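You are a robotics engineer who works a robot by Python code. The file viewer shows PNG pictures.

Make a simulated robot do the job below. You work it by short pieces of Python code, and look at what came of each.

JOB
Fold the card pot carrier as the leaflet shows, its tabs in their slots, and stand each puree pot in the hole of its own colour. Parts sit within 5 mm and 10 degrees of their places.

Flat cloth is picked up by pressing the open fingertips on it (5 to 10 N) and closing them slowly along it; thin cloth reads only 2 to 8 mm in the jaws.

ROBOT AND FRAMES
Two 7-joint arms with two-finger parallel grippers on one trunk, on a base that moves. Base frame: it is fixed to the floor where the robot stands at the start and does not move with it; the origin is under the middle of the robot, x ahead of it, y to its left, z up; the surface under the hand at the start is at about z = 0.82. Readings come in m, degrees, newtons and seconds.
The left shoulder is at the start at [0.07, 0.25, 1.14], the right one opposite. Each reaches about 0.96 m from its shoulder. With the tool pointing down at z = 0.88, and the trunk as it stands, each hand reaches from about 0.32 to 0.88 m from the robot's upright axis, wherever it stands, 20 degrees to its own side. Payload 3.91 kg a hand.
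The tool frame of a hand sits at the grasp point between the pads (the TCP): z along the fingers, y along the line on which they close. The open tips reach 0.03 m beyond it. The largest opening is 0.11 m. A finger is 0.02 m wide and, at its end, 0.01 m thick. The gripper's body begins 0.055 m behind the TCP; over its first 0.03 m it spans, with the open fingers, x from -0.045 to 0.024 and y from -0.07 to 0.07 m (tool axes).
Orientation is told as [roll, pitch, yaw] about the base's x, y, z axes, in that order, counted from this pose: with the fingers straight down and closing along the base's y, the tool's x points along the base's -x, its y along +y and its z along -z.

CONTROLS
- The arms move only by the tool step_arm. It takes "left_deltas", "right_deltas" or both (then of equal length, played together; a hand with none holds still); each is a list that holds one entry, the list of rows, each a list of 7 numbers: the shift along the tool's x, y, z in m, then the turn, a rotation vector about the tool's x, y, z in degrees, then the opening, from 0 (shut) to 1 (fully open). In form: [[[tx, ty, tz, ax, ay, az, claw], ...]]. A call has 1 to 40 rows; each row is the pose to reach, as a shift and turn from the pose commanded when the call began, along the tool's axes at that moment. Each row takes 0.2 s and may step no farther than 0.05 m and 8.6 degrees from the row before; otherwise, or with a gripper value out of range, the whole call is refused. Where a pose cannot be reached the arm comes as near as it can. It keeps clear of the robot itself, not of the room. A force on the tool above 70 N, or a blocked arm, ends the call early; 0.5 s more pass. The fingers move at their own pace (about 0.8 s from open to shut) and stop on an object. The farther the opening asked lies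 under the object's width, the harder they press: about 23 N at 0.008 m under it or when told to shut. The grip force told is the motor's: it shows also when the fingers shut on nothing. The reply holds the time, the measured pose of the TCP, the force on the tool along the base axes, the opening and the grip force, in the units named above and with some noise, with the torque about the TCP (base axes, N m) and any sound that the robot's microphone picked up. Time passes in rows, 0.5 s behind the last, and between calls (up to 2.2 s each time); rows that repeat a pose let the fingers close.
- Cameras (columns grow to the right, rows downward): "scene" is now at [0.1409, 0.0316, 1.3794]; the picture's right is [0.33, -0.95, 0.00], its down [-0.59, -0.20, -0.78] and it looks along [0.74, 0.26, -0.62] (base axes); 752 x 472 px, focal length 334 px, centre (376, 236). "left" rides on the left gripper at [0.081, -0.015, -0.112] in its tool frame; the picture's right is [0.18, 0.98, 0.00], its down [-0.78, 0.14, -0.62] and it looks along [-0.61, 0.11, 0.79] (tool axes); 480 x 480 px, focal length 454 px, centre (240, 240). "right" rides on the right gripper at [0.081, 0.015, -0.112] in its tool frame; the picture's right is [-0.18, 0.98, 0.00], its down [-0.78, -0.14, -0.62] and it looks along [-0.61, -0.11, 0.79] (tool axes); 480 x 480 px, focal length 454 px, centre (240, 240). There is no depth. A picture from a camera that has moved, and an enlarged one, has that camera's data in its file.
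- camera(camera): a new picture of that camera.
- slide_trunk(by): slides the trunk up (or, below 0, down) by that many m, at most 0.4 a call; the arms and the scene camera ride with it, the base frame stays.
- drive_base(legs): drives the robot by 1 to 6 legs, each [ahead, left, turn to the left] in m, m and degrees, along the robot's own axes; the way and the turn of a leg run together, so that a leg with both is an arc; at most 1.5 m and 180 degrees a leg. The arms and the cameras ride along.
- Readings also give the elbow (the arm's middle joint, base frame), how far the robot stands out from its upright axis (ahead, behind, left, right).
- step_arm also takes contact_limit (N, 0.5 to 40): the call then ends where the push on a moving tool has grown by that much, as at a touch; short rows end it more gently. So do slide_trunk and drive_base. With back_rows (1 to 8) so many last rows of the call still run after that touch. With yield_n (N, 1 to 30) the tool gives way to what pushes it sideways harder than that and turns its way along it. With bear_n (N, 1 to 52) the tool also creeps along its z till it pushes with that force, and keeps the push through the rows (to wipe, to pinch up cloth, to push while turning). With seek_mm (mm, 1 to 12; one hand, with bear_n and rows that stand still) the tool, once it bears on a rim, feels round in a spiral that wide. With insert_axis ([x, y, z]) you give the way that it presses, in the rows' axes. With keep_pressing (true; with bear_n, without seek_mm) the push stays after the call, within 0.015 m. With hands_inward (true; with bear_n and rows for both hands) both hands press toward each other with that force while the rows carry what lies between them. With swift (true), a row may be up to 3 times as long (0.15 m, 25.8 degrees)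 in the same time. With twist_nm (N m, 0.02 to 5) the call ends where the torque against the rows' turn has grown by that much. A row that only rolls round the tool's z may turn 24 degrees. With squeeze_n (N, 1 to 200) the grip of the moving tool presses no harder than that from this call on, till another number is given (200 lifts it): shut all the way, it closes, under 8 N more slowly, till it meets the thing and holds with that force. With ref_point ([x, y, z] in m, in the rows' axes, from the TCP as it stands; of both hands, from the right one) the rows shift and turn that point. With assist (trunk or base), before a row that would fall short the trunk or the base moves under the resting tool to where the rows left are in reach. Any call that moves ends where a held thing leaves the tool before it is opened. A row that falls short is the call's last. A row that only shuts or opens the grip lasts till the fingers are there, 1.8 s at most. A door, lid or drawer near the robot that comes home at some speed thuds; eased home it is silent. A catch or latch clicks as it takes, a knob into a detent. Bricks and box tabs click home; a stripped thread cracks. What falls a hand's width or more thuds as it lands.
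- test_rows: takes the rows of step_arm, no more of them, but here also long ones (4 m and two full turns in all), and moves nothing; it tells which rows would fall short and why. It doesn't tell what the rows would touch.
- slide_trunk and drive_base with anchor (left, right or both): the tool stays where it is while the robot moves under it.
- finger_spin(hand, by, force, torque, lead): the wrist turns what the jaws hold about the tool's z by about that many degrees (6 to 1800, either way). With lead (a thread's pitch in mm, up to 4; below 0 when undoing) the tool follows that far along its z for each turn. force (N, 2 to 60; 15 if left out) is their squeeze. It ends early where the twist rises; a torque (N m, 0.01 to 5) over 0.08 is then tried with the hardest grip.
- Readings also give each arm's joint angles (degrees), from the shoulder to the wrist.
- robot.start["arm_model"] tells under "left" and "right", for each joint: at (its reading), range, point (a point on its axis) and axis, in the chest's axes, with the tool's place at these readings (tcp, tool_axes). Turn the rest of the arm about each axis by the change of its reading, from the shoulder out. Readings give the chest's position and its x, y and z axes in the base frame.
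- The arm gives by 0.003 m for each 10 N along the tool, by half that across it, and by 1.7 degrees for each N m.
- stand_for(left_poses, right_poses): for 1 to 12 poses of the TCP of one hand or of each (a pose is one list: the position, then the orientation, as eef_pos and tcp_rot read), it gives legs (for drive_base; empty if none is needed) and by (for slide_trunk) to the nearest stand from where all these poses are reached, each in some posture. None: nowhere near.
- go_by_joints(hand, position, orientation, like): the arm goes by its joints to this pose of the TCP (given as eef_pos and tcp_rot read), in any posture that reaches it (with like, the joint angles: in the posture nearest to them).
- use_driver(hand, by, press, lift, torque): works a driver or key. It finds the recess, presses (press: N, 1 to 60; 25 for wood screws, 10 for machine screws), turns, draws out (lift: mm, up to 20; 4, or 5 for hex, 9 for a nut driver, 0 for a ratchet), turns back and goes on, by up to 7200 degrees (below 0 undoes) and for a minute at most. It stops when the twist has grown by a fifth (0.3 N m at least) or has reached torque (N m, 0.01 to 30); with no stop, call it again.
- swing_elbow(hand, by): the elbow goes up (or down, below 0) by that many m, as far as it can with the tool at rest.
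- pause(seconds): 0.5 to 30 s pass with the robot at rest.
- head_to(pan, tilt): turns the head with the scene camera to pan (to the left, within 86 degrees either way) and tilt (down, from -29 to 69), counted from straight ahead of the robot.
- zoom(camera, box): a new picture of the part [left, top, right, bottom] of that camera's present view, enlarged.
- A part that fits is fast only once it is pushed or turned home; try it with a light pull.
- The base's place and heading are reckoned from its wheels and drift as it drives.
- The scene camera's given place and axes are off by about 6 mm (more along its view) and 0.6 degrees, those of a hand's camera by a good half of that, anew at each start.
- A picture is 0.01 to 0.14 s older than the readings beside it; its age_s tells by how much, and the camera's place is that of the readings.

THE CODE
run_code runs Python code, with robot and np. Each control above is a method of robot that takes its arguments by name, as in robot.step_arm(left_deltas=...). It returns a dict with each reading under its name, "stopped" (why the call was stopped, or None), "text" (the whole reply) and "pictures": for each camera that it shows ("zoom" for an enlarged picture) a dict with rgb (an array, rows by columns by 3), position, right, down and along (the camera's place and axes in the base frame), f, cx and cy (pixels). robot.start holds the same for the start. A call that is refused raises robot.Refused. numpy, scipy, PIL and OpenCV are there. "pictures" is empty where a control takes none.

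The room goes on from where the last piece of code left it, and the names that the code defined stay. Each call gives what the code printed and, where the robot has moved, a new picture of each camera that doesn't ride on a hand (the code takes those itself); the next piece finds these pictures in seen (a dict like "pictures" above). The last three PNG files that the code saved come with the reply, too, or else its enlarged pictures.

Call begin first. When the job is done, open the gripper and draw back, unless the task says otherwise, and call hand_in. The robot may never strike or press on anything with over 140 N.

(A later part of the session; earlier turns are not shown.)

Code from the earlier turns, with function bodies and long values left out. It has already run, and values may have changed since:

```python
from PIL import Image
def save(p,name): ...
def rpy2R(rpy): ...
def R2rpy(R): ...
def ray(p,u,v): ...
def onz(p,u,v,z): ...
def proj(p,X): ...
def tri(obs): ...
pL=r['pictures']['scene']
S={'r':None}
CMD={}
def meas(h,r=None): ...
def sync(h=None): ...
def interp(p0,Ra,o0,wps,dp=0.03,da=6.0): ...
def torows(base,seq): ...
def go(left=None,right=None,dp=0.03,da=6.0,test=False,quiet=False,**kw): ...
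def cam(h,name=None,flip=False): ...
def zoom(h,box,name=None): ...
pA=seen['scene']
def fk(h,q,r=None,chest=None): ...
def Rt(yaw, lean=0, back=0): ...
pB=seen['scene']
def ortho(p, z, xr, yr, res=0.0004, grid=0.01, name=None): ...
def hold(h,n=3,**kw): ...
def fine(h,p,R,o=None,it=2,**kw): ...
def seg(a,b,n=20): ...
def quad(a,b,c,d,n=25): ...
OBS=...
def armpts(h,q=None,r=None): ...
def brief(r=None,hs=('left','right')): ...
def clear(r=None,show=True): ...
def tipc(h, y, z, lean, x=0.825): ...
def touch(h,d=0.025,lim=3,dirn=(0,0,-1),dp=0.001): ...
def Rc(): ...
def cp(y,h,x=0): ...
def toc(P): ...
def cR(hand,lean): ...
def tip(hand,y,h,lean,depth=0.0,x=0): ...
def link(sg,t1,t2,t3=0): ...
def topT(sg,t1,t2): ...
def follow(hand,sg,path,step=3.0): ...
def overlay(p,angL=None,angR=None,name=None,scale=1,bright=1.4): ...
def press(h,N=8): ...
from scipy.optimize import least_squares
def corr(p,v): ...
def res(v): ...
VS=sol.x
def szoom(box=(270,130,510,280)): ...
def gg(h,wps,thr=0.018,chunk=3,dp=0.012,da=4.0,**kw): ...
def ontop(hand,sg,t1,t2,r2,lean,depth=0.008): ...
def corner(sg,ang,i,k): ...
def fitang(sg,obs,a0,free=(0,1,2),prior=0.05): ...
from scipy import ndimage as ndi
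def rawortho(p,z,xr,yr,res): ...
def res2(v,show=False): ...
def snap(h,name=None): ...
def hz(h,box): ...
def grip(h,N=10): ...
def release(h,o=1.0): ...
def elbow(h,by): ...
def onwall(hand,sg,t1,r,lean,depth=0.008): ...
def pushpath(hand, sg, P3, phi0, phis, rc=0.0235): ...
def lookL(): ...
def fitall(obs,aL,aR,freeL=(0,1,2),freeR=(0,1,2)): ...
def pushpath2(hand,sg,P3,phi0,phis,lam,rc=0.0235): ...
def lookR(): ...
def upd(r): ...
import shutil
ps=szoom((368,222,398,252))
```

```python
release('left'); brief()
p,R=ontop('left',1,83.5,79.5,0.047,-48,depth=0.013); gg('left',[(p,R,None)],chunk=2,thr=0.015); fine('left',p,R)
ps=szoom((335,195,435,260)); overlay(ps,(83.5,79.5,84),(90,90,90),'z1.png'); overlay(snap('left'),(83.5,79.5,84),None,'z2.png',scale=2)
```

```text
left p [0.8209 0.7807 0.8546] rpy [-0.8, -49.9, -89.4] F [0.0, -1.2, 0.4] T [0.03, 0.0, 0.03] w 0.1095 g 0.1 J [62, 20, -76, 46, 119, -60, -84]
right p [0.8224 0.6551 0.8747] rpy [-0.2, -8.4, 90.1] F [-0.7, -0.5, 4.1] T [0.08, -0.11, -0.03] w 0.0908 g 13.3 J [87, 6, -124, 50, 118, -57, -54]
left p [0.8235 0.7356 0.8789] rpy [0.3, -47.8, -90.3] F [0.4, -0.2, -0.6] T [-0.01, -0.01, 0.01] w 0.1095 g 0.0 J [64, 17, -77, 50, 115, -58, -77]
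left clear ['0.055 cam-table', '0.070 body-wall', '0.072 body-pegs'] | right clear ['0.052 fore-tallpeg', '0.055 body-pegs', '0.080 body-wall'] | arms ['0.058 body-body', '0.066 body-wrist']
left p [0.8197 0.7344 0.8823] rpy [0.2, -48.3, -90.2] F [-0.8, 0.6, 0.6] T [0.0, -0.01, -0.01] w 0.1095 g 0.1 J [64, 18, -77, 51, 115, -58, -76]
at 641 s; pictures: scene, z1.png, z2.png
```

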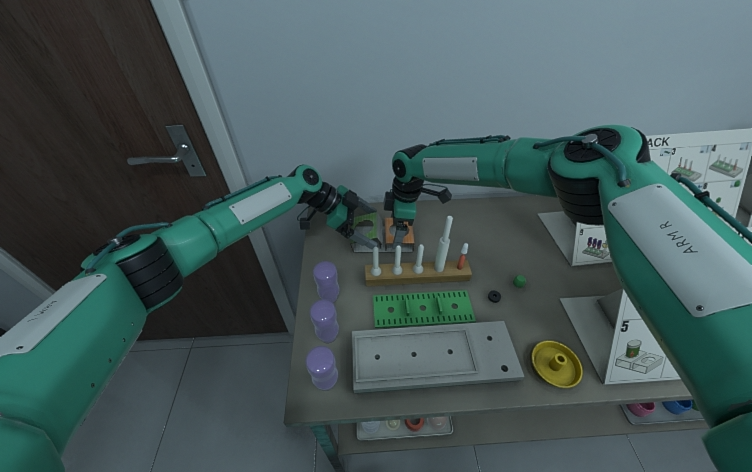

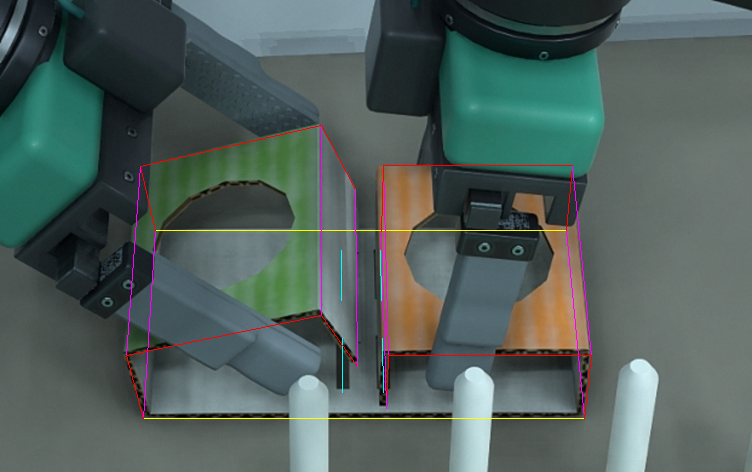

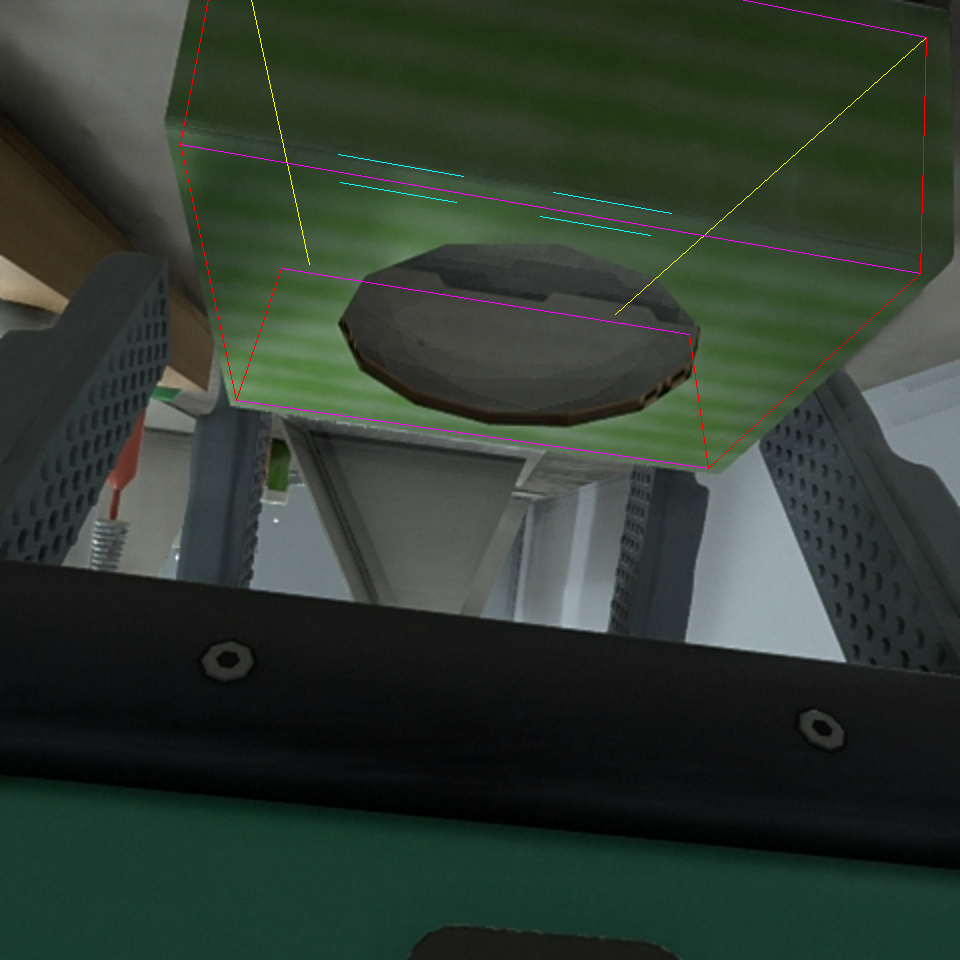

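```python
sync('left'); go(left=[(CMD['left'][0]+[0.002,0,0],None,None)],quiet=True)
grip('left',14); brief(hs=['right'])
go(left=follow('left',1,[(83.5,79.5),(84,91)],step=1.0),contact_limit=7); hold('left',3); brief(hs=['right']); clear()
def lookL2():
    ps=szoom((355,215,415,255)); Image.fromarray(np.clip(ps['rgb']*1.5,0,255).astype('uint8')).save('z1.png')
    ps=szoom((366,222,396,252)); Image.fromarray(np.clip(ps['rgb']*1.6,0,255).astype('uint8')).save('z2.png')
    q=hz('left',[150,60,370,280]); Image.fromarray(np.clip(q['rgb']*1.9,0,255).astype('uint8')).save('z3.png')
lookL2()
```

```text
left p [0.8213 0.7344 0.8831] rpy [0.0, -48.4, -90.1] F [3.4, -0.8, 0.9] T [-0.04, 0.0, 0.19] w 0.0909 g 13.7 J [64, 18, -78, 50, 117, -57, -77]
right p [0.8209 0.6566 0.8749] rpy [-0.2, -8.3, 90.2] F [-2.3, 0.2, 4.9] T [0.06, -0.09, 0.01] w 0.0908 g 13.9 J [87, 6, -124, 50, 118, -57, -54]
left p [0.8204 0.7296 0.8755] rpy [0.1, -36.5, -90.1] F [4.2, -0.8, -0.2] T [-0.11, 0.02, 0.22] w 0.0909 g 14.0 J [69, 16, -85, 52, 108, -58, -67]
left p [0.8205 0.7296 0.8755] rpy [0.1, -36.5, -90.2] F [3.7, 0.4, 0.0] T [-0.13, 0.0, 0.23] w 0.0909 g 13.6 J [69, 16, -85, 52, 108, -58, -67]
right p [0.8207 0.6567 0.8752] rpy [-0.1, -8.4, 90.2] F [-2.9, -0.1, 6.3] T [0.12, -0.02, 0.05] w 0.0908 g 13.7 J [87, 6, -124, 50, 118, -57, -54]
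left clear ['0.062 body-pegs', '0.072 body-wall', '0.080 cam-table'] | right clear ['0.052 fore-tallpeg', '0.056 body-pegs', '0.079 body-wall'] | arms ['0.039 body-body', '0.047 body-wrist']
at 647 s; pictures: scene, z1.png, z2.png, z3.png
```

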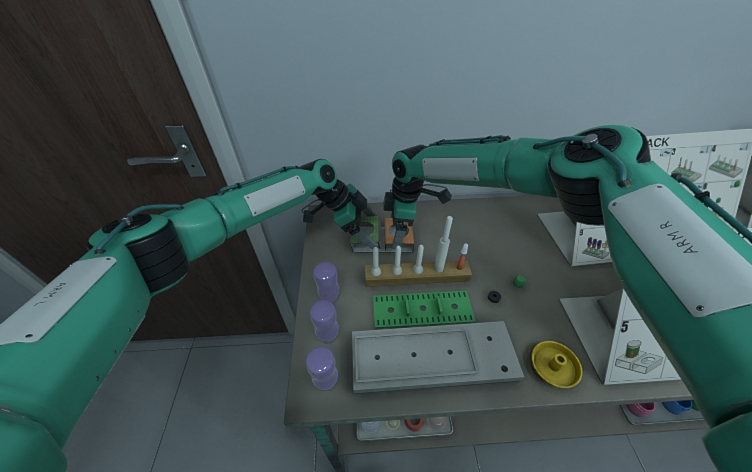

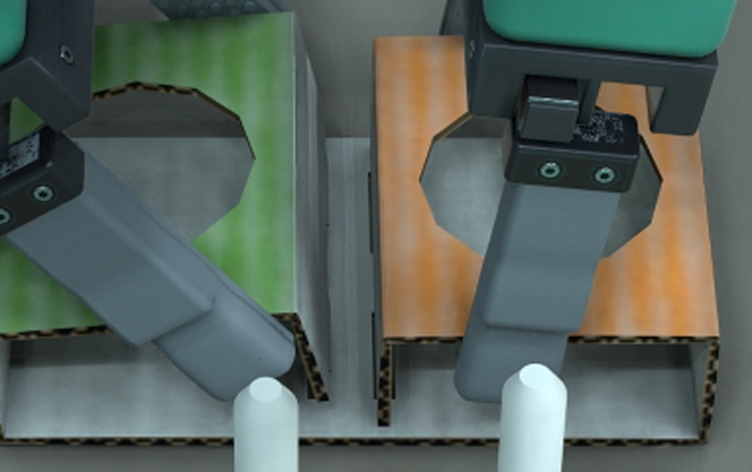

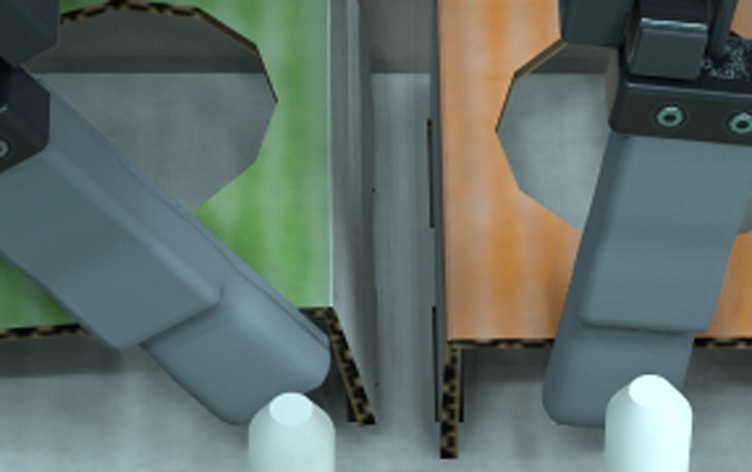

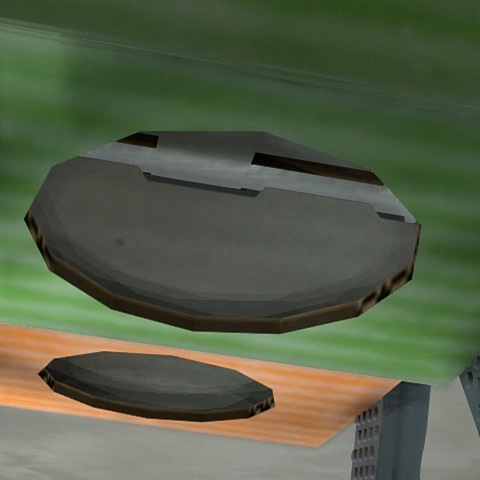

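```python
go(left=[(CMD['left'][0]+[0.0009,0,0],None,None),(None,None,None,2)])
go(left=follow('left',1,[(84,91),(85,93.6)],step=0.4),contact_limit=6); hold('left',3); brief(hs=['right']); clear()
lookL2()
```

```text
left p [0.8217 0.7296 0.8749] rpy [0.0, -36.3, -90.3] F [1.2, 1.2, 0.2] T [-0.05, -0.04, 0.11] w 0.0909 g 13.9 J [69, 15, -85, 51, 108, -58, -67]
left p [0.8229 0.7281 0.8718] rpy [0.0, -32.9, -90.2] F [-0.9, -0.8, -0.3] T [-0.12, -0.1, -0.03] w 0.0909 g 13.6 J [70, 14, -87, 51, 106, -59, -65]
left p [0.8229 0.7281 0.8719] rpy [-0.1, -32.8, -90.1] F [-0.4, 0.2, 0.2] T [-0.09, -0.06, -0.02] w 0.0909 g 13.6 J [70, 14, -87, 51, 106, -59, -65]
right p [0.8224 0.6562 0.8749] rpy [-0.2, -8.2, 90.0] F [0.6, -0.4, 4.7] T [0.05, 0.0, -0.07] w 0.0908 g 13.4 J [87, 6, -124, 50, 118, -57, -54]
left clear ['0.060 body-pegs', '0.072 body-wall', '0.086 cam-table'] | right clear ['0.053 fore-tallpeg', '0.057 body-pegs', '0.078 body-wall'] | arms ['0.032 body-body', '0.041 body-wrist']
at 651 s; pictures: scene, z1.png, z2.png, z3.png
```

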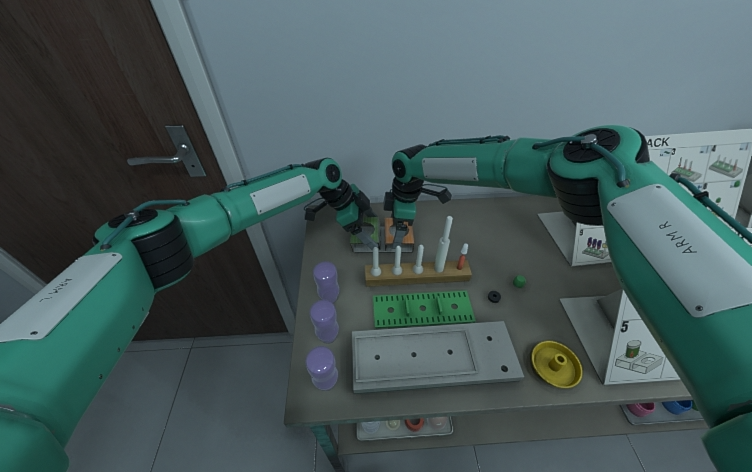

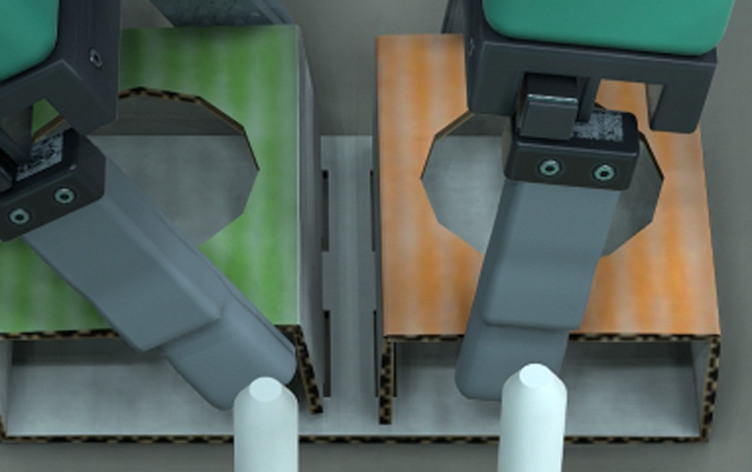

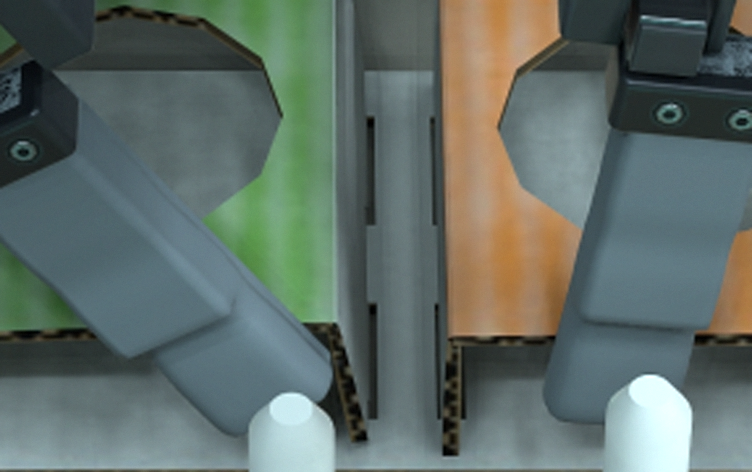

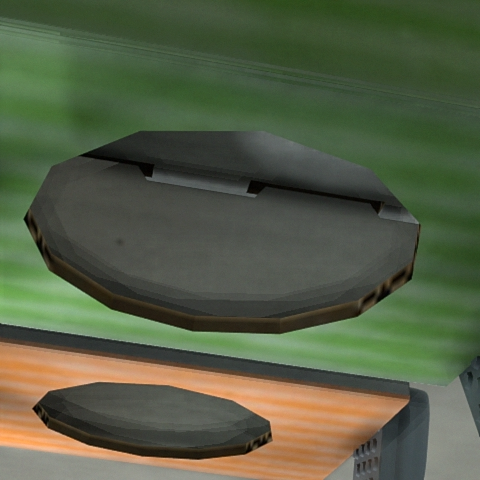

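```python
go(left=follow('left',1,[(85,93.6),(86.2,93.7)],step=0.3),contact_limit=6)
go(left=follow('left',1,[(86.2,93.7),(90,89.9)],step=0.4),contact_limit=6); hold('left',2,quiet=True)
ps=szoom((366,222,396,252)); Image.fromarray(np.clip(ps['rgb']*1.6,0,255).astype('uint8')).save('z0.png')
go(left=follow('left',1,[(90,89.9),(90.3,92.4)],step=0.3),contact_limit=7); hold('left',3); brief(hs=['right']); clear()
lookL2(); shutil.copy('z0.png','z3.png')
```

```text
left p [0.8226 0.7262 0.8727] rpy [0.1, -31.5, -90.2] F [0.4, -0.6, 0.7] T [-0.12, -0.03, 0.09] w 0.0909 g 13.3 J [70, 14, -87, 51, 105, -59, -64]
left p [0.8212 0.7255 0.8722] rpy [0.0, -31.4, -90.1] F [1.7, 1.9, -0.3] T [-0.12, -0.08, 0.09] w 0.0909 g 13.7 J [70, 14, -87, 51, 105, -59, -63]
   ** t=657.3 heard: click, click
left p [0.8215 0.7233 0.8701] rpy [0.0, -28.6, -90.1] F [1.9, -1.2, -0.2] T [-0.16, -0.01, 0.04] w 0.0909 g 14.0 J [72, 13, -90, 50, 104, -59, -61]
  > heard: click, click
left p [0.8214 0.7234 0.87  ] rpy [0.0, -28.6, -90.0] F [1.7, 0.2, -0.8] T [-0.17, -0.02, 0.11] w 0.0909 g 14.0 J [72, 13, -90, 50, 104, -59, -61]
right p [0.8219 0.6557 0.8738] rpy [-0.2, -8.0, 90.2] F [-0.5, -0.7, 5.9] T [-0.1, -0.06, 0.01] w 0.0908 g 13.3 J [87, 6, -124, 50, 118, -57, -54]
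left clear ['0.056 body-pegs', '0.073 body-wall', '0.090 fore-wall'] | right clear ['0.052 fore-tallpeg', '0.055 body-pegs', '0.080 body-wall'] | arms ['0.022 body-body', '0.032 body-wrist']
at 658 s; pictures: scene, z1.png, z2.png, z3.png
```

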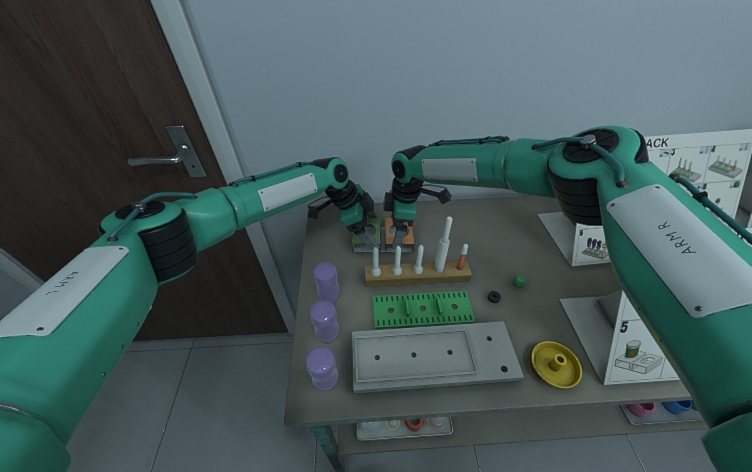

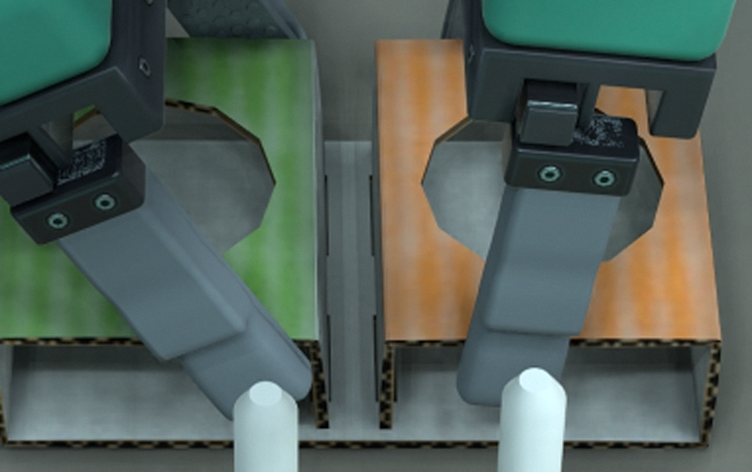

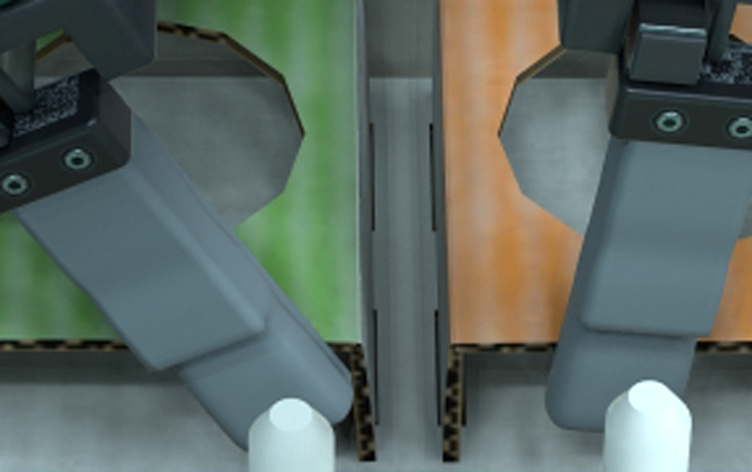

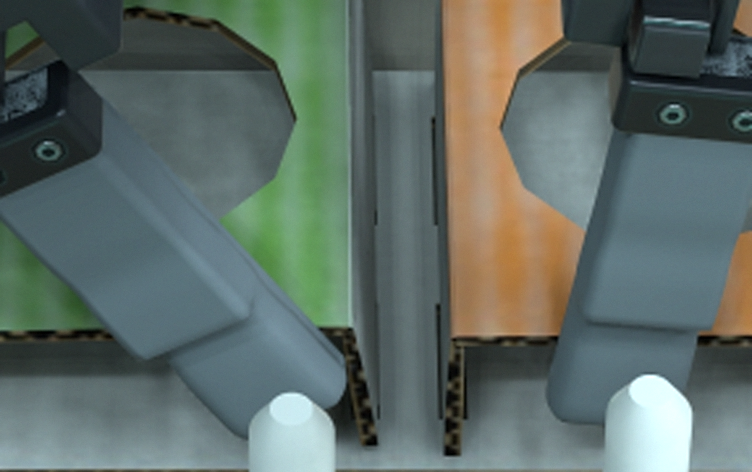

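```python
upd(robot.pause(seconds=20))
go(left=[(None,None,1.0,5),(None,None,None,5)],right=[(None,None,1.0,5),(None,None,None,5)]); sync()
go(left=[(CMD['left'][0]+[0,0.035,0.065],None,None)],right=[(CMD['right'][0]+[0,-0.015,0.08],None,None)],dp=0.012); clear()
ps=szoom((335,195,435,260)); overlay(ps,(90,90,90),(90,90,90),'z1.png'); Image.fromarray(np.clip(ps['rgb']*1.5,0,255).astype('uint8')).save('z2.png')
```

```text
left p [0.8217 0.7235 0.8696] rpy [-0.1, -28.6, -90.0] F [-0.2, -0.1, -0.3] T [0.04, -0.03, -0.03] w 0.1102 g 0.1 J [72, 13, -90, 50, 104, -59, -61]
right p [0.8223 0.656  0.8736] rpy [0.1, -8.1, 90.3] F [0.1, 0.3, 1.5] T [0.01, -0.01, -0.03] w 0.11 g 0.1 J [87, 6, -123, 50, 118, -57, -54]
left p [0.8226 0.7589 0.9359] rpy [-0.1, -28.6, -90.0] F [-0.8, 0.9, -0.1] T [-0.03, 0.03, 0.01] w 0.1102 g 0.1 J [76, 20, -89, 59, 105, -63, -58]
right p [0.8219 0.6394 0.9537] rpy [0.1, -8.1, 90.3] F [0.8, -0.2, 0.2] T [0.03, -0.01, 0.01] w 0.11 g 0.1 J [95, 10, -122, 58, 119, -61, -52]
left clear ['0.070 body-wall', '0.087 fore-wall', '0.095 wrist-wall'] | right clear ['0.074 body-tallpeg', '0.080 body-wall', '0.097 cam-tallpeg'] | arms ['0.073 body-body', '0.084 body-wrist']
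at 683 s; pictures: scene, z1.png, z2.png
```

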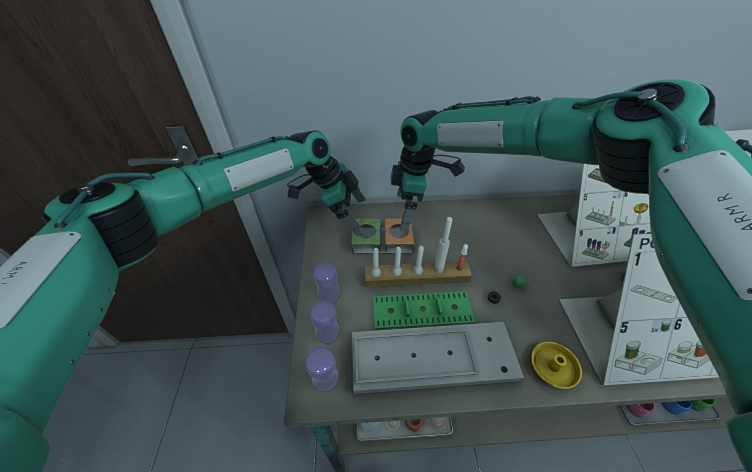

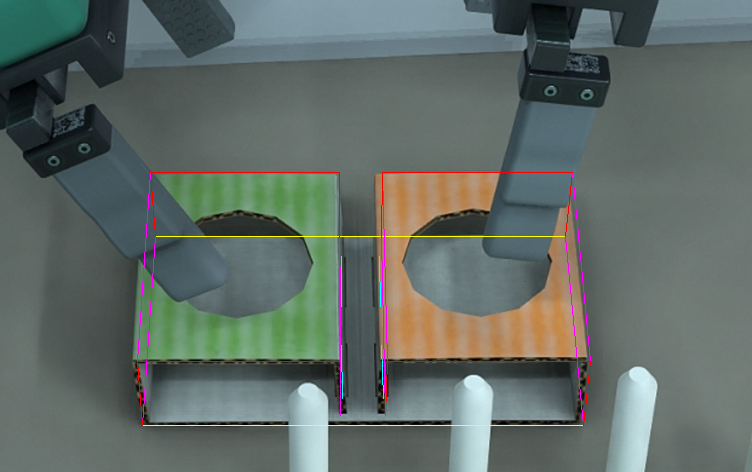

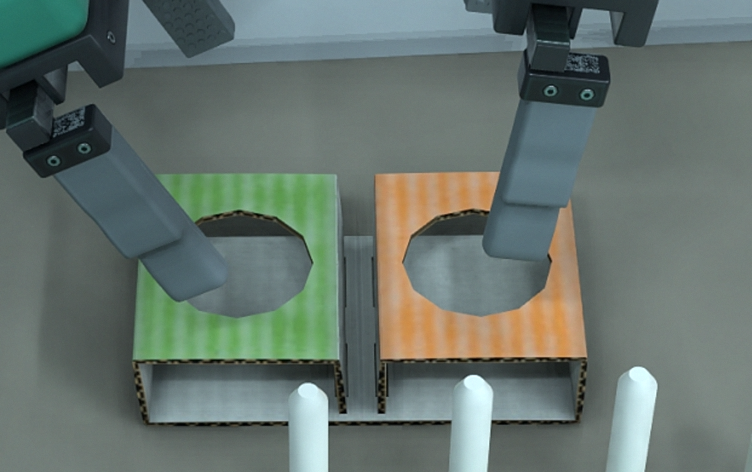

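```python
sync()
go(left=[([0.80,0.84,1.05],Rt(-90,0),None),([0.68,0.92,1.12],Rt(-60,0),None)],right=[([0.80,0.56,1.10],Rt(90,0),None),([0.72,0.50,1.15],Rt(90,0),None)]); clear()
r=upd(robot.slide_trunk(by=0.22)); sync(); clear(); print(r['chest position'],r['trunk travel left (down, up)'])
r=upd(robot.drive_base(legs=[[0.0,-0.45,0]])); sync(); brief(); print(r['robot x, y, heading'],r['stands out']); clear()
upd(robot.head_to(pan=-10,tilt=52))
```

```text
left p [0.6804 0.918  1.1193] rpy [0.4, 0.1, -60.2] F [0.2, 0.3, -0.1] T [-0.01, 0.02, -0.01] w 0.1102 g 0.0 J [103, 43, -100, 100, 98, -87, -4]
right p [0.7183 0.5002 1.1497] rpy [-0.3, -0.1, 90.1] F [-0.4, 0.7, 0.4] T [0.0, 0.02, 0.0] w 0.11 g 0.1 J [120, 33, -123, 92, 115, -75, -43]
left clear ['0.200 body-wall', '0.226 fore-wall', '0.233 wrist-wall'] | right clear ['0.191 body-tallpeg', '0.192 body-wall', '0.205 wrist-tallpeg'] | arms ['0.301 body-body', '0.304 fore-fore']
left clear ['0.199 body-wall', '0.225 fore-wall', '0.232 wrist-wall'] | right clear ['0.191 body-wall', '0.211 fore-wall', '0.219 wrist-wall'] | arms ['0.301 body-body', '0.305 fore-fore']
[0.09, 0.7037, 1.4794] [-0.918, 0.022]
left p [0.6803 0.4633 1.3419] rpy [0.5, 0.2, -59.8] F [0.5, -0.2, 0.1] T [0.05, 0.01, -0.01] w 0.1102 g 0.1 J [103, 43, -100, 100, 99, -87, -4]
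right p [0.7212 0.0468 1.3691] rpy [-0.2, 0.0, 90.5] F [0.6, 0.4, 0.0] T [-0.02, -0.01, 0.0] w 0.11 g 0.0 J [120, 34, -123, 92, 115, -76, -42]
[0.0867, 0.2429, 0.3] [0.706, 0.29, 0.587, 0.545]
left clear ['0.225 body-wall', '0.251 fore-wall', '0.258 wrist-wall'] | right clear ['0.214 body-wall', '0.235 fore-wall', '0.242 wrist-wall'] | arms ['0.301 body-body', '0.305 fore-fore']
at 694 s; pictures: scene
```

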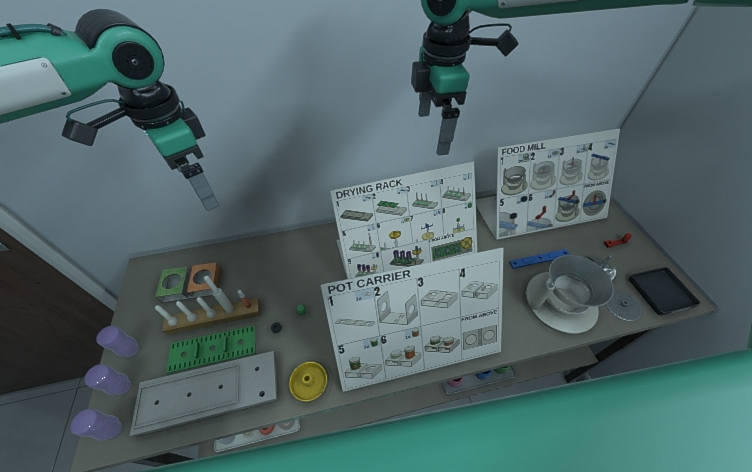

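```python
psc=corr(seen['scene'],VS)
go(right=[([0.73,-0.10,1.25],Rt(90,0),None),(None,None,None,2)],left=[([0.72,0.36,1.20],Rt(-90,0),None),(None,None,None,2)]); clear()
qR1=snap('right','z1.png'); qL1=snap('left','z2.png')
go(right=[([0.73,0.0,1.22],Rt(90,-15),None),(None,None,None,2)],left=[([0.72,0.40,1.20],Rt(-90,0),None)]); clear()
qR2=snap('right','z3.png')
```

```text
left p [0.7192 0.3623 1.2001] rpy [0.2, 0.1, -89.8] F [0.2, -0.5, -0.9] T [0.01, -0.02, -0.01] w 0.1102 g 0.0 J [90, 27, -103, 88, 90, -77, -29]
right p [ 0.7315 -0.1009  1.2511] rpy [-0.2, -0.2, 90.0] F [0.3, 0.6, 0.3] T [-0.03, 0.01, -0.02] w 0.11 g 0.2 J [108, 48, -122, 89, 103, -72, -54]
left clear ['0.192 body-leaf1', '0.199 body-wall', '0.208 body-leaf2'] | right clear ['0.213 body-wall', '0.233 body-leaf1', '0.233 fore-wall'] | arms ['0.349 fore-fore', '0.354 fore-wrist']
left p [0.72   0.4015 1.1997] rpy [0.2, 0.1, -89.8] F [-0.4, -0.6, 1.1] T [0.01, 0.04, 0.02] w 0.1102 g 0.1 J [90, 32, -104, 90, 90, -76, -32]
right p [0.7306 0.0001 1.2224] rpy [-0.1, 14.7, 90.0] F [0.3, -0.5, 0.5] T [-0.04, 0.03, 0.0] w 0.11 g 0.1 J [105, 32, -125, 90, 95, -76, -36]
left clear ['0.195 body-wall', '0.202 body-leaf1', '0.214 fore-wall'] | right clear ['0.198 body-leaf1', '0.204 body-wall', '0.212 body-leaf2'] | arms ['0.238 fore-fore', '0.246 fore-wrist']
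at 699 s; pictures: scene, z1.png, z2.png, z3.png
```

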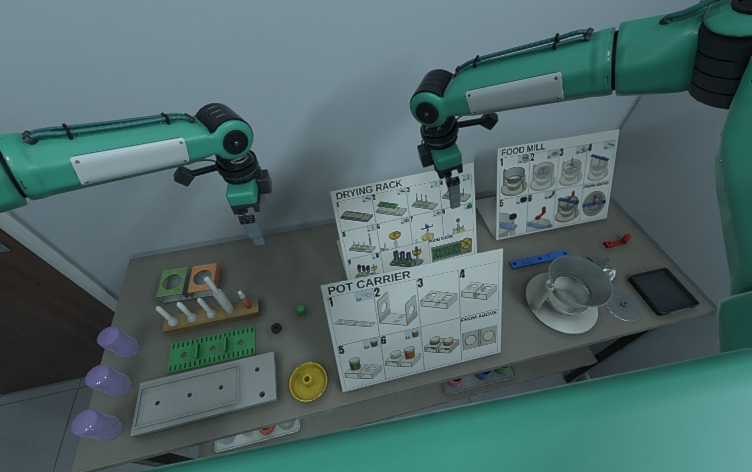

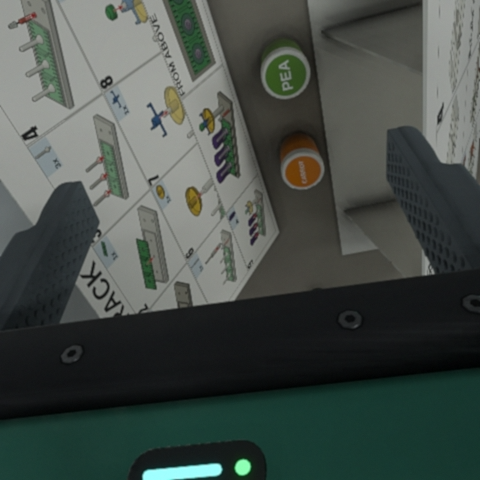

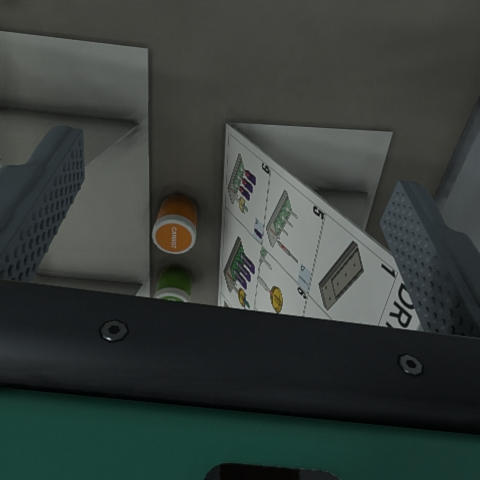

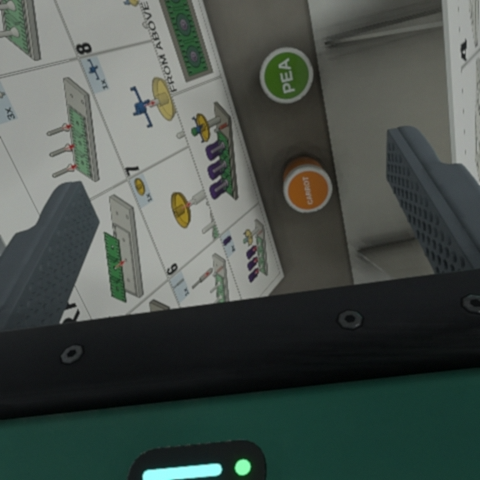

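```python
print('carrot',tri([(qR1,303,171),(qR2,307,190),(qL1,174,238)]))
print('pea',tri([(qR1,286,75),(qR2,286,77)]))
for z in (0.875,0.88,0.885): print(z,onz(qR2,286,77,z),np.linalg.norm(onz(qR2,260,79,z)-onz(qR2,313,75,z)))
print('leaf2 BL',tri([(qR1,279,232),(qR2,284,276),(qL1,226,123)]))
print('leaf2 bottom',onz(qR2,203,0,0.82),onz(qR1,209,0,0.82))
print('leaf1 plate',tri([(qR1,342,255),(qL1,149,48)]),onz(qR1,306,0,0.822))
pA_=corr(pA,VS); pL_=corr(pL,VS); p0_=corr(robot.start['pictures']['scene'],VS); pB_=corr(pB,VS)
print('leaf1 TL',tri([(psc,321,285),(pA_,469,272),(p0_,319,190),(pB_,528,251)]))
print('leaf1 TR',tri([(psc,502,248),(pA_,645,261),(p0_,579,226)]))
print('leaf2 TL',tri([(psc,331,191),(pA_,465,191),(p0_,389,135)]))
print('leaf2 TR',tri([(psc,474,162),(pA_,603,181),(pL_,547,138)]))
print('leaf1 bottom',onz(psc,343,391,0.82),onz(psc,500,351,0.82))
for z in (1.07,1.08): print('top edge',z,onz(qR1,423,0,z),onz(qR1,425,125,z),onz(qR2,441,0,z),onz(qR2,452,160,z))
print('strut',tri([(qR1,322,32),(qR2,327,44)]),tri([(qR1,347,210),(qR2,358,251),(qL1,139,122)]))
```

```text
carrot (array([0.6834, 0.1022, 0.881 ]), [array([-2.7,  0.4]), array([-0.7,  0.1]), array([-3.4, -0.3])])
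pea (array([ 0.6895, -0.0167,  0.878 ]), [array([-0.8,  0.1]), array([ 1. , -0.2])])
0.875 [ 0.6903 -0.0165  0.875 ] 0.05298117379080635
0.88 [ 0.6905 -0.0169  0.88  ] 0.05243428468541089
0.885 [ 0.6907 -0.0173  0.885 ] 0.051887395580015316
leaf2 BL (array([0.7234, 0.234 , 0.8252]), [array([-1.8,  0.2]), array([-1.2,  0.4]), array([-3.9, -0.6])])
leaf2 bottom [ 0.7645 -0.1028  0.82  ] [ 0.7604 -0.0914  0.82  ]
leaf1 plate (array([0.6317, 0.2986, 0.8217]), [array([-2.8,  0.1]), array([-4.3, -0.6])]) [ 0.6562 -0.0744  0.822 ]
leaf1 TL (array([0.5912, 0.2892, 1.0902]), [array([-0.7, -0.4]), array([0.2, 0.4]), array([ 1.3, -1.6]), array([-0.4,  2. ])])
leaf1 TR (array([ 0.6199, -0.1215,  1.0894]), [array([-0.4, -0.5]), array([-0.7,  1.4]), array([ 1.7, -1.4])])
leaf2 TL (array([0.869 , 0.2482, 1.0913]), [array([-1.7, -0.5]), array([0.3, 1.5]), array([ 1.5, -0.8])])
leaf2 TR (array([ 0.9064, -0.1539,  1.1003]), [array([-1.2, -0.1]), array([0.7, 0.4]), array([ 0.6, -0.1])])
leaf1 bottom [0.4466 0.2787 0.82  ] [ 0.4759 -0.1393  0.82  ]
top edge 1.07 [ 0.6123 -0.1136  1.07  ] [ 0.6044 -0.0319  1.07  ] [ 0.609  -0.0573  1.07  ] [0.6016 0.0352 1.07  ]
top edge 1.08 [ 0.6156 -0.116   1.08  ] [ 0.6079 -0.037   1.08  ] [ 0.6126 -0.0572  1.08  ] [0.6054 0.0322 1.08  ]
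strut (array([ 0.6405, -0.0387,  0.8219]), [array([ 0.3, -0. ]), array([-0.3, -0. ])]) (array([0.6232, 0.2141, 0.8195]), [array([-4. ,  0.2]), array([-0.5, -0. ]), array([-5.7, -0.5])])
at 699 s; pictures: none, as the robot has not moved
```

```python
OBS['leaf1']=quad((0.4466,0.2787,0.82),(0.476,-0.139,0.82),(0.620,-0.125,1.09),(0.593,0.295,1.09),n=35)
OBS['leaf2']=quad((0.7234,0.234,0.82),(0.772,-0.18,0.82),(0.912,-0.165,1.098),(0.867,0.25,1.095),n=35)
OBS['leaf3']=quad((0.80,-0.27,0.82),(0.84,-0.70,0.82),(0.99,-0.68,1.09),(0.94,-0.24,1.09),n=20)
PEA=np.array([0.690,-0.017,0.88]); CAR=np.array([0.6835,0.1022,0.88])
RP=Rt(0,0,-20); print(RP)
def potpose(P,R,up=0.0,along=0.0):
    # finger ends 13 mm under the lid's top; 'along' backs off along the fingers
    t=np.array(P)+[0,0,-0.0135+up]-R[:,2]*0.0   
    t=t+0.005*np.array([R[0,2],R[1,2],0])/max(1e-9,np.hypot(R[0,2],R[1,2]))*0.5
    return t-(0.03+along)*R[:,2]
go(left=[([0.62,0.55,1.28],Rt(-70,0),None)],quiet=True)
sync('right')
go(right=[([0.75,-0.017,1.20],Rt(45,0,-10),None),(potpose(PEA,RP,along=0.26),RP,0.8)]); clear(); print(S['r']['right_elbow'],S['r']['chest position'])
elbow('right',0.1); clear()
gg('right',[(potpose(PEA,RP,along=0.12),RP,None)],chunk=2,thr=0.025); print(S['r']['right_elbow'],S['r']['chest position'])
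q=snap('right','z1.png'); szoom((330,100,530,330))
```

```text
[[-0.9397  0.     -0.342 ]
 [ 0.      1.      0.    ]
 [ 0.342   0.     -0.9397]]
right p [ 0.7855 -0.0166  1.1388] rpy [-0.2, 20.0, -0.1] F [-0.1, 0.4, -0.1] T [0.02, 0.03, -0.02] w 0.0883 g 0.0 J [91, 23, -124, 53, 120, -83, 22]
left clear ['0.281 body-wall', '0.306 fore-wall', '0.313 wrist-wall'] | right clear ['0.098 body-leaf2', '0.105 fore-wall', '0.113 wrist-wall'] | arms ['0.360 upper-upper', '0.495 body-body']
[0.5301, -0.1431, 1.4721] [0.0906, 0.2463, 1.4786]
right elbow [0.5386, -0.1096, 1.5089] [  97.   17. -143.   53.  138.  -76.   17.]
left clear ['0.281 body-wall', '0.306 fore-wall', '0.314 wrist-wall'] | right clear ['0.098 body-leaf2', '0.105 fore-wall', '0.113 wrist-wall'] | arms ['0.360 upper-upper', '0.494 body-body']
right p [ 0.7393 -0.0168  1.0051] rpy [-0.2, 20.0, -0.1] F [-0.8, 0.0, -0.1] T [0.02, 0.0, -0.01] w 0.0883 g 0.1 J [79, 23, -124, 52, 116, -72, 23]
left clear ['0.280 body-wall', '0.305 fore-wall', '0.313 wrist-wall'] | right clear ['0.057 body-leaf2', '0.064 wrist-leaf2', '0.071 fore-leaf2'] | arms ['0.360 upper-upper', '0.511 body-fore']
[0.5233, -0.1411, 1.4028] [0.0915, 0.2475, 1.4824]
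at 711 s; pictures: scene, z1.png
```

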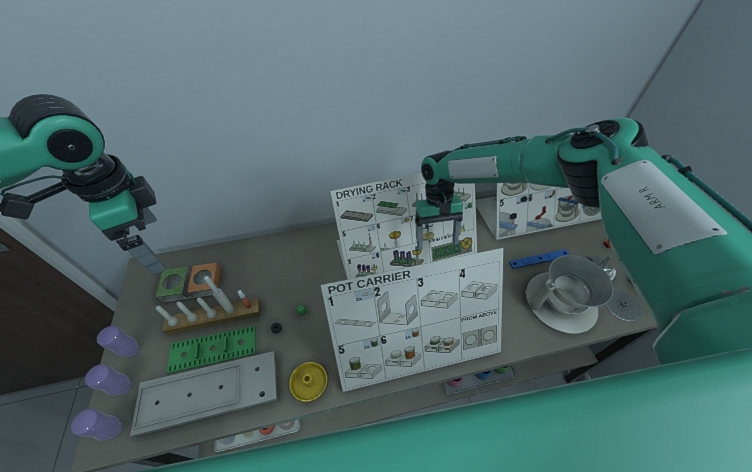

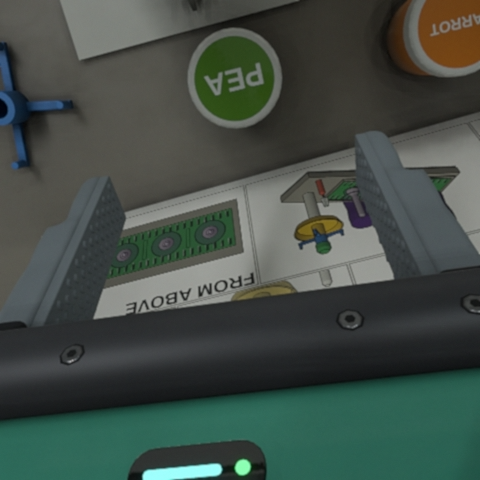

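```python
def lid(p,P,col,show=None):
    res_=0.0002; p=dict(p); p.setdefault('hand','right')
    im,ok,xs,ys=rawortho(p,P[2],(P[0]-0.035,P[0]+0.035),(P[1]-0.035,P[1]+0.035),res_)
    r,g,b=im[...,0],im[...,1],im[...,2]
    sat=(np.maximum(r,g)-b)/(np.maximum(r,g)+1)
    # edge of the coloured label against the white rim, along rays from the middle
    c=np.array([0.035,0.035])/res_
    for it in range(3):
        pts=[]
        for a in np.radians(np.arange(0,360,6)):
            rr=np.arange(0.0185,0.027,res_/2)/res_
            ii=c[0]+rr*np.cos(a); jj=c[1]+rr*np.sin(a)
            if ndi.map_coordinates(ok.astype(float),[ii,jj],order=0).min()<1: continue
            v=ndi.gaussian_filter1d(ndi.map_coordinates(b,[ii,jj],order=1),3,order=1); k=v.argmax()
            if v[k]>1.0: pts.append((ii[k],jj[k]))
        pts=np.array(pts)
        s=least_squares(lambda u:np.linalg.norm(pts-u[:2],axis=1)-u[2],[*c,0.022/res_],loss='cauchy'); c=s.x[:2]
    C=np.array([xs[0]+c[0]*res_,ys[0]+c[1]*res_,P[2]])
    print('lid',C,'r %.4f'%(s.x[2]*res_),'n',len(pts),'med %.2f'%np.median(abs(s.fun)))
    return C,(p,*proj(p,C))
C1,o1=lid(q,PEA,'g'); C0,o0=lid(qR2,PEA,'g'); C00,o00=lid(qR1,PEA,'g')
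gg('right',[(potpose(PEA,RP,along=0.04),RP,None)],chunk=2,thr=0.022); hold('right',2,quiet=True); print(S['r']['right_elbow'])
q2=snap('right','z1.png'); C2,o2=lid(q2,PEA,'g')
print(tri([o1,o2]),tri([o1,o2,o0,o00]))
zoom('scene',[350,130,520,300],'z2.png')
```

```text
lid [ 0.6905 -0.0152  0.88  ] r 0.0222 n 60 med 0.13
lid [ 0.6898 -0.0175  0.88  ] r 0.0218 n 60 med 0.49
lid [ 0.6889 -0.0167  0.88  ] r 0.0217 n 60 med 0.66
right p [ 0.7128 -0.0168  0.9319] rpy [-0.2, 20.0, -0.1] F [-0.8, -0.5, -0.5] T [-0.01, 0.0, 0.04] w 0.0883 g 0.0 J [71, 21, -122, 48, 113, -67, 22]
left clear ['0.280 body-wall', '0.305 fore-wall', '0.313 wrist-wall'] | right clear ['0.036 cam-leaf1', '0.047 body-leaf2', '0.054 wrist-leaf2'] | arms ['0.360 upper-upper', '0.518 body-fore']
[0.5105, -0.1302, 1.3494]
lid [ 0.6911 -0.0139  0.88  ] r 0.0224 n 60 med 0.20
(array([ 0.6907, -0.0144,  0.883 ]), [array([1.3, 0.1]), array([-1.7, -0. ])]) (array([ 0.6901, -0.0156,  0.8765]), [array([-0.4, -0.5]), array([-3.8, -2.9]), array([-0.2,  1.8]), array([-1.2,  0.1])])
at 715 s; pictures: scene, z1.png, z2.png
```

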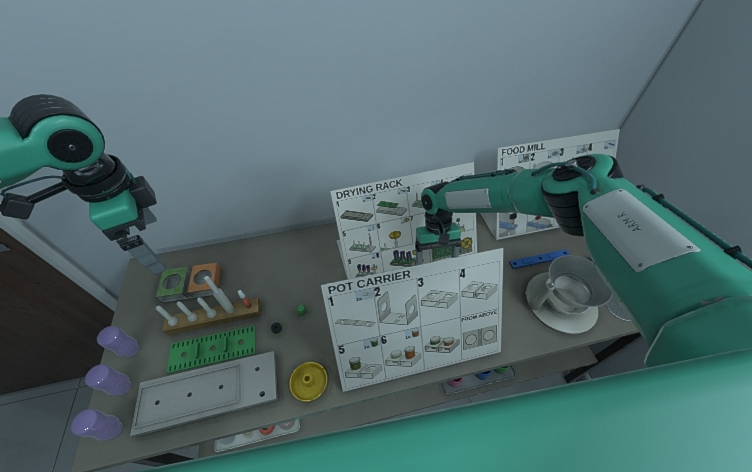

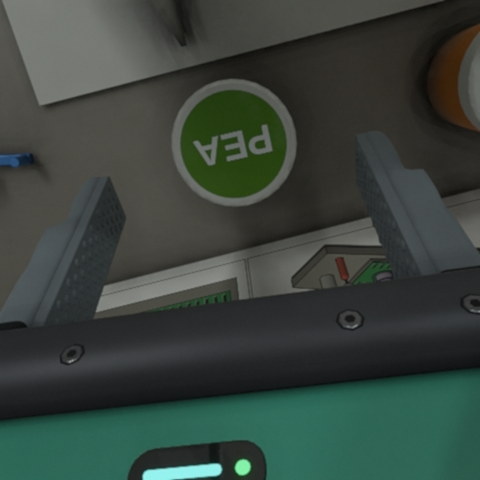

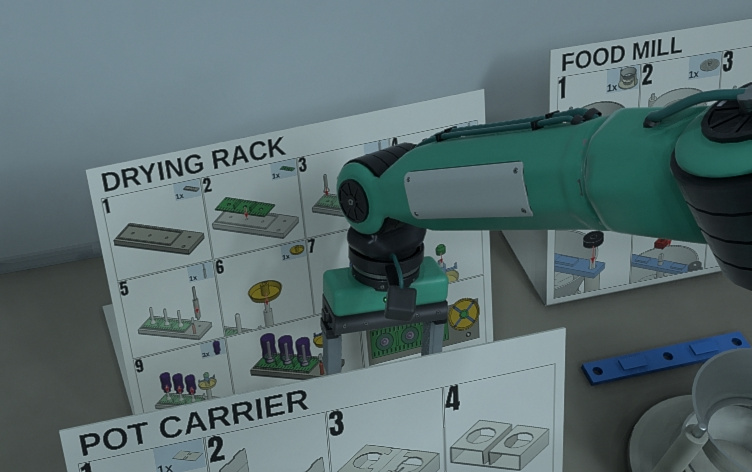

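```python
pm,Rm=meas('right'); print('tip proj',proj(q2,pm+Rm@[0.010,0,0.03]))
PEA=np.array([0.6908,-0.0158,0.88])
sync('right')
gg('right',[(potpose(PEA,RP),RP,None)],chunk=2,dp=0.008,thr=0.02,contact_limit=5); fine('right',potpose(PEA,RP),RP); clear()
q3=snap('right','z1.png'); lid(q3,PEA,'g')
go(right=[(None,None,0.0,1),(None,None,0.0,4)],squeeze_n=14)
q4=snap('right','z2.png'); lid(q4,PEA,'g')
```

```text
tip proj [220.9429 161.7291]
right p [ 0.6984 -0.0171  0.894 ] rpy [0.3, 20.0, 0.1] F [-0.1, -0.1, -0.2] T [0.02, -0.02, 0.01] w 0.0883 g 0.0 J [67, 19, -123, 44, 114, -65, 20]
left clear ['0.280 body-wall', '0.304 fore-wall', '0.312 wrist-wall'] | right clear ['0.033 fore-leaf1', '0.041 cam-leaf1', '0.041 body-leaf2'] | arms ['0.360 upper-upper', '0.521 body-fore']
right p [ 0.6977 -0.0156  0.895 ] rpy [-0.3, 20.1, -0.1] F [0.3, -0.4, 0.9] T [0.01, 0.01, -0.03] w 0.0883 g 0.0 J [67, 19, -123, 44, 114, -65, 21]
left clear ['0.280 body-wall', '0.304 fore-wall', '0.312 wrist-wall'] | right clear ['0.035 fore-leaf1', '0.039 cam-leaf1', '0.042 body-leaf2'] | arms ['0.360 upper-upper', '0.519 body-fore']
lid [ 0.6923 -0.0133  0.88  ] r 0.0226 n 60 med 0.11
right p [ 0.6996 -0.0154  0.8951] rpy [-0.6, 20.0, -0.1] F [0.4, 0.9, 0.1] T [0.01, 0.0, 0.05] w 0.0512 g 13.3 J [67, 19, -123, 44, 113, -65, 21]
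lid [ 0.6929 -0.0144  0.88  ] r 0.0226 n 60 med 0.03
at 722 s; pictures: scene, z1.png, z2.png
```

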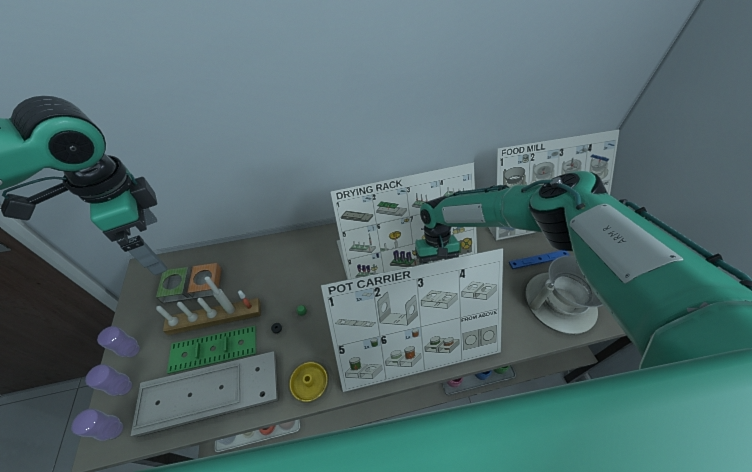

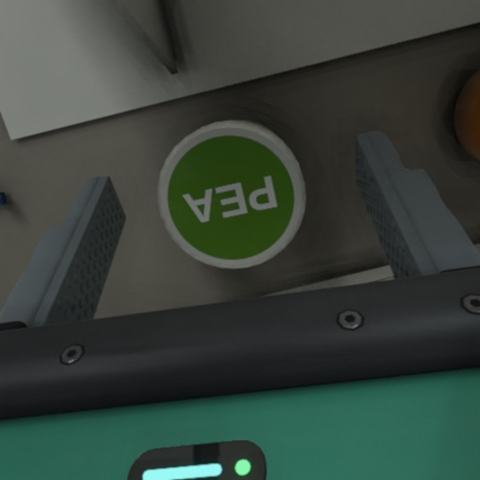

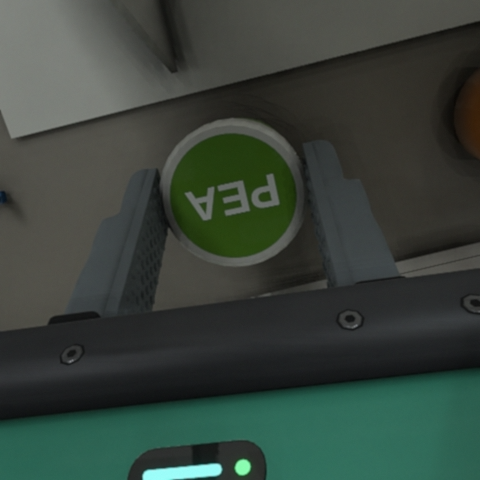

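```python
sync('right'); pm,Rm=meas('right')
Cg,_=lid(q4,PEA,'g'); INH=dict(lid=Rm.T@(Cg-pm),up=Rm.T@np.array([0,0,1.]),zt=pm[2]); print(INH)
p=CMD['right'][0]
gg('right',[(p+[0.002,0,0.015],None,None),(p+[0.002,0,0.015]-RP[:,2]*0.16,None,None),(p+[0.06,0,0.33],None,None)],chunk=4,thr=0.02)
hold('right',3)
def inhand(name=None):
    q=snap('right',name); pm,Rm=meas('right'); C,_=lid(q,pm+Rm@INH['lid'],'g'); print('shift in hand',Rm.T@(C-pm)-INH['lid']); return q
inhand('z1.png'); zoom('scene',[370,110,510,250],'z2.png')
```

```text
lid [ 0.6929 -0.0144  0.88  ] r 0.0226 n 60 med 0.03
{'lid': array([0.0011, 0.0012, 0.0165]), 'up': array([ 0.342 , -0.0098, -0.9396]), 'zt': np.float64(0.8951)}
guard stop at 0 30
right p [ 0.706  -0.017   0.9318] rpy [-0.3, 20.3, 0.0] F [-0.7, 0.2, -0.6] T [-0.03, 0.02, 0.03] w 0.0164 g 0.0 J [72, 22, -123, 49, 114, -67, 23]
  > stopped in row 4 (right hand): the held thing left the tool; the commanded pose is now the measured one
left clear ['0.280 body-wall', '0.304 fore-wall', '0.312 wrist-wall'] | right clear ['0.032 cam-leaf1', '0.051 body-leaf2', '0.058 wrist-leaf2'] | arms ['0.360 upper-upper', '0.518 body-fore']
right p [ 0.7059 -0.0169  0.9316] rpy [-0.4, 20.2, -0.1] F [-0.1, 0.4, -0.3] T [-0.03, 0.0, 0.0] w 0.0001 g 10.3 J [72, 22, -123, 50, 114, -67, 23]
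lid [ 0.6893 -0.0127  0.9165] r 0.0188 n 29 med 0.07
shift in hand [0.0093 0.0031 0.0034]
at 725 s; pictures: scene, z1.png, z2.png
```

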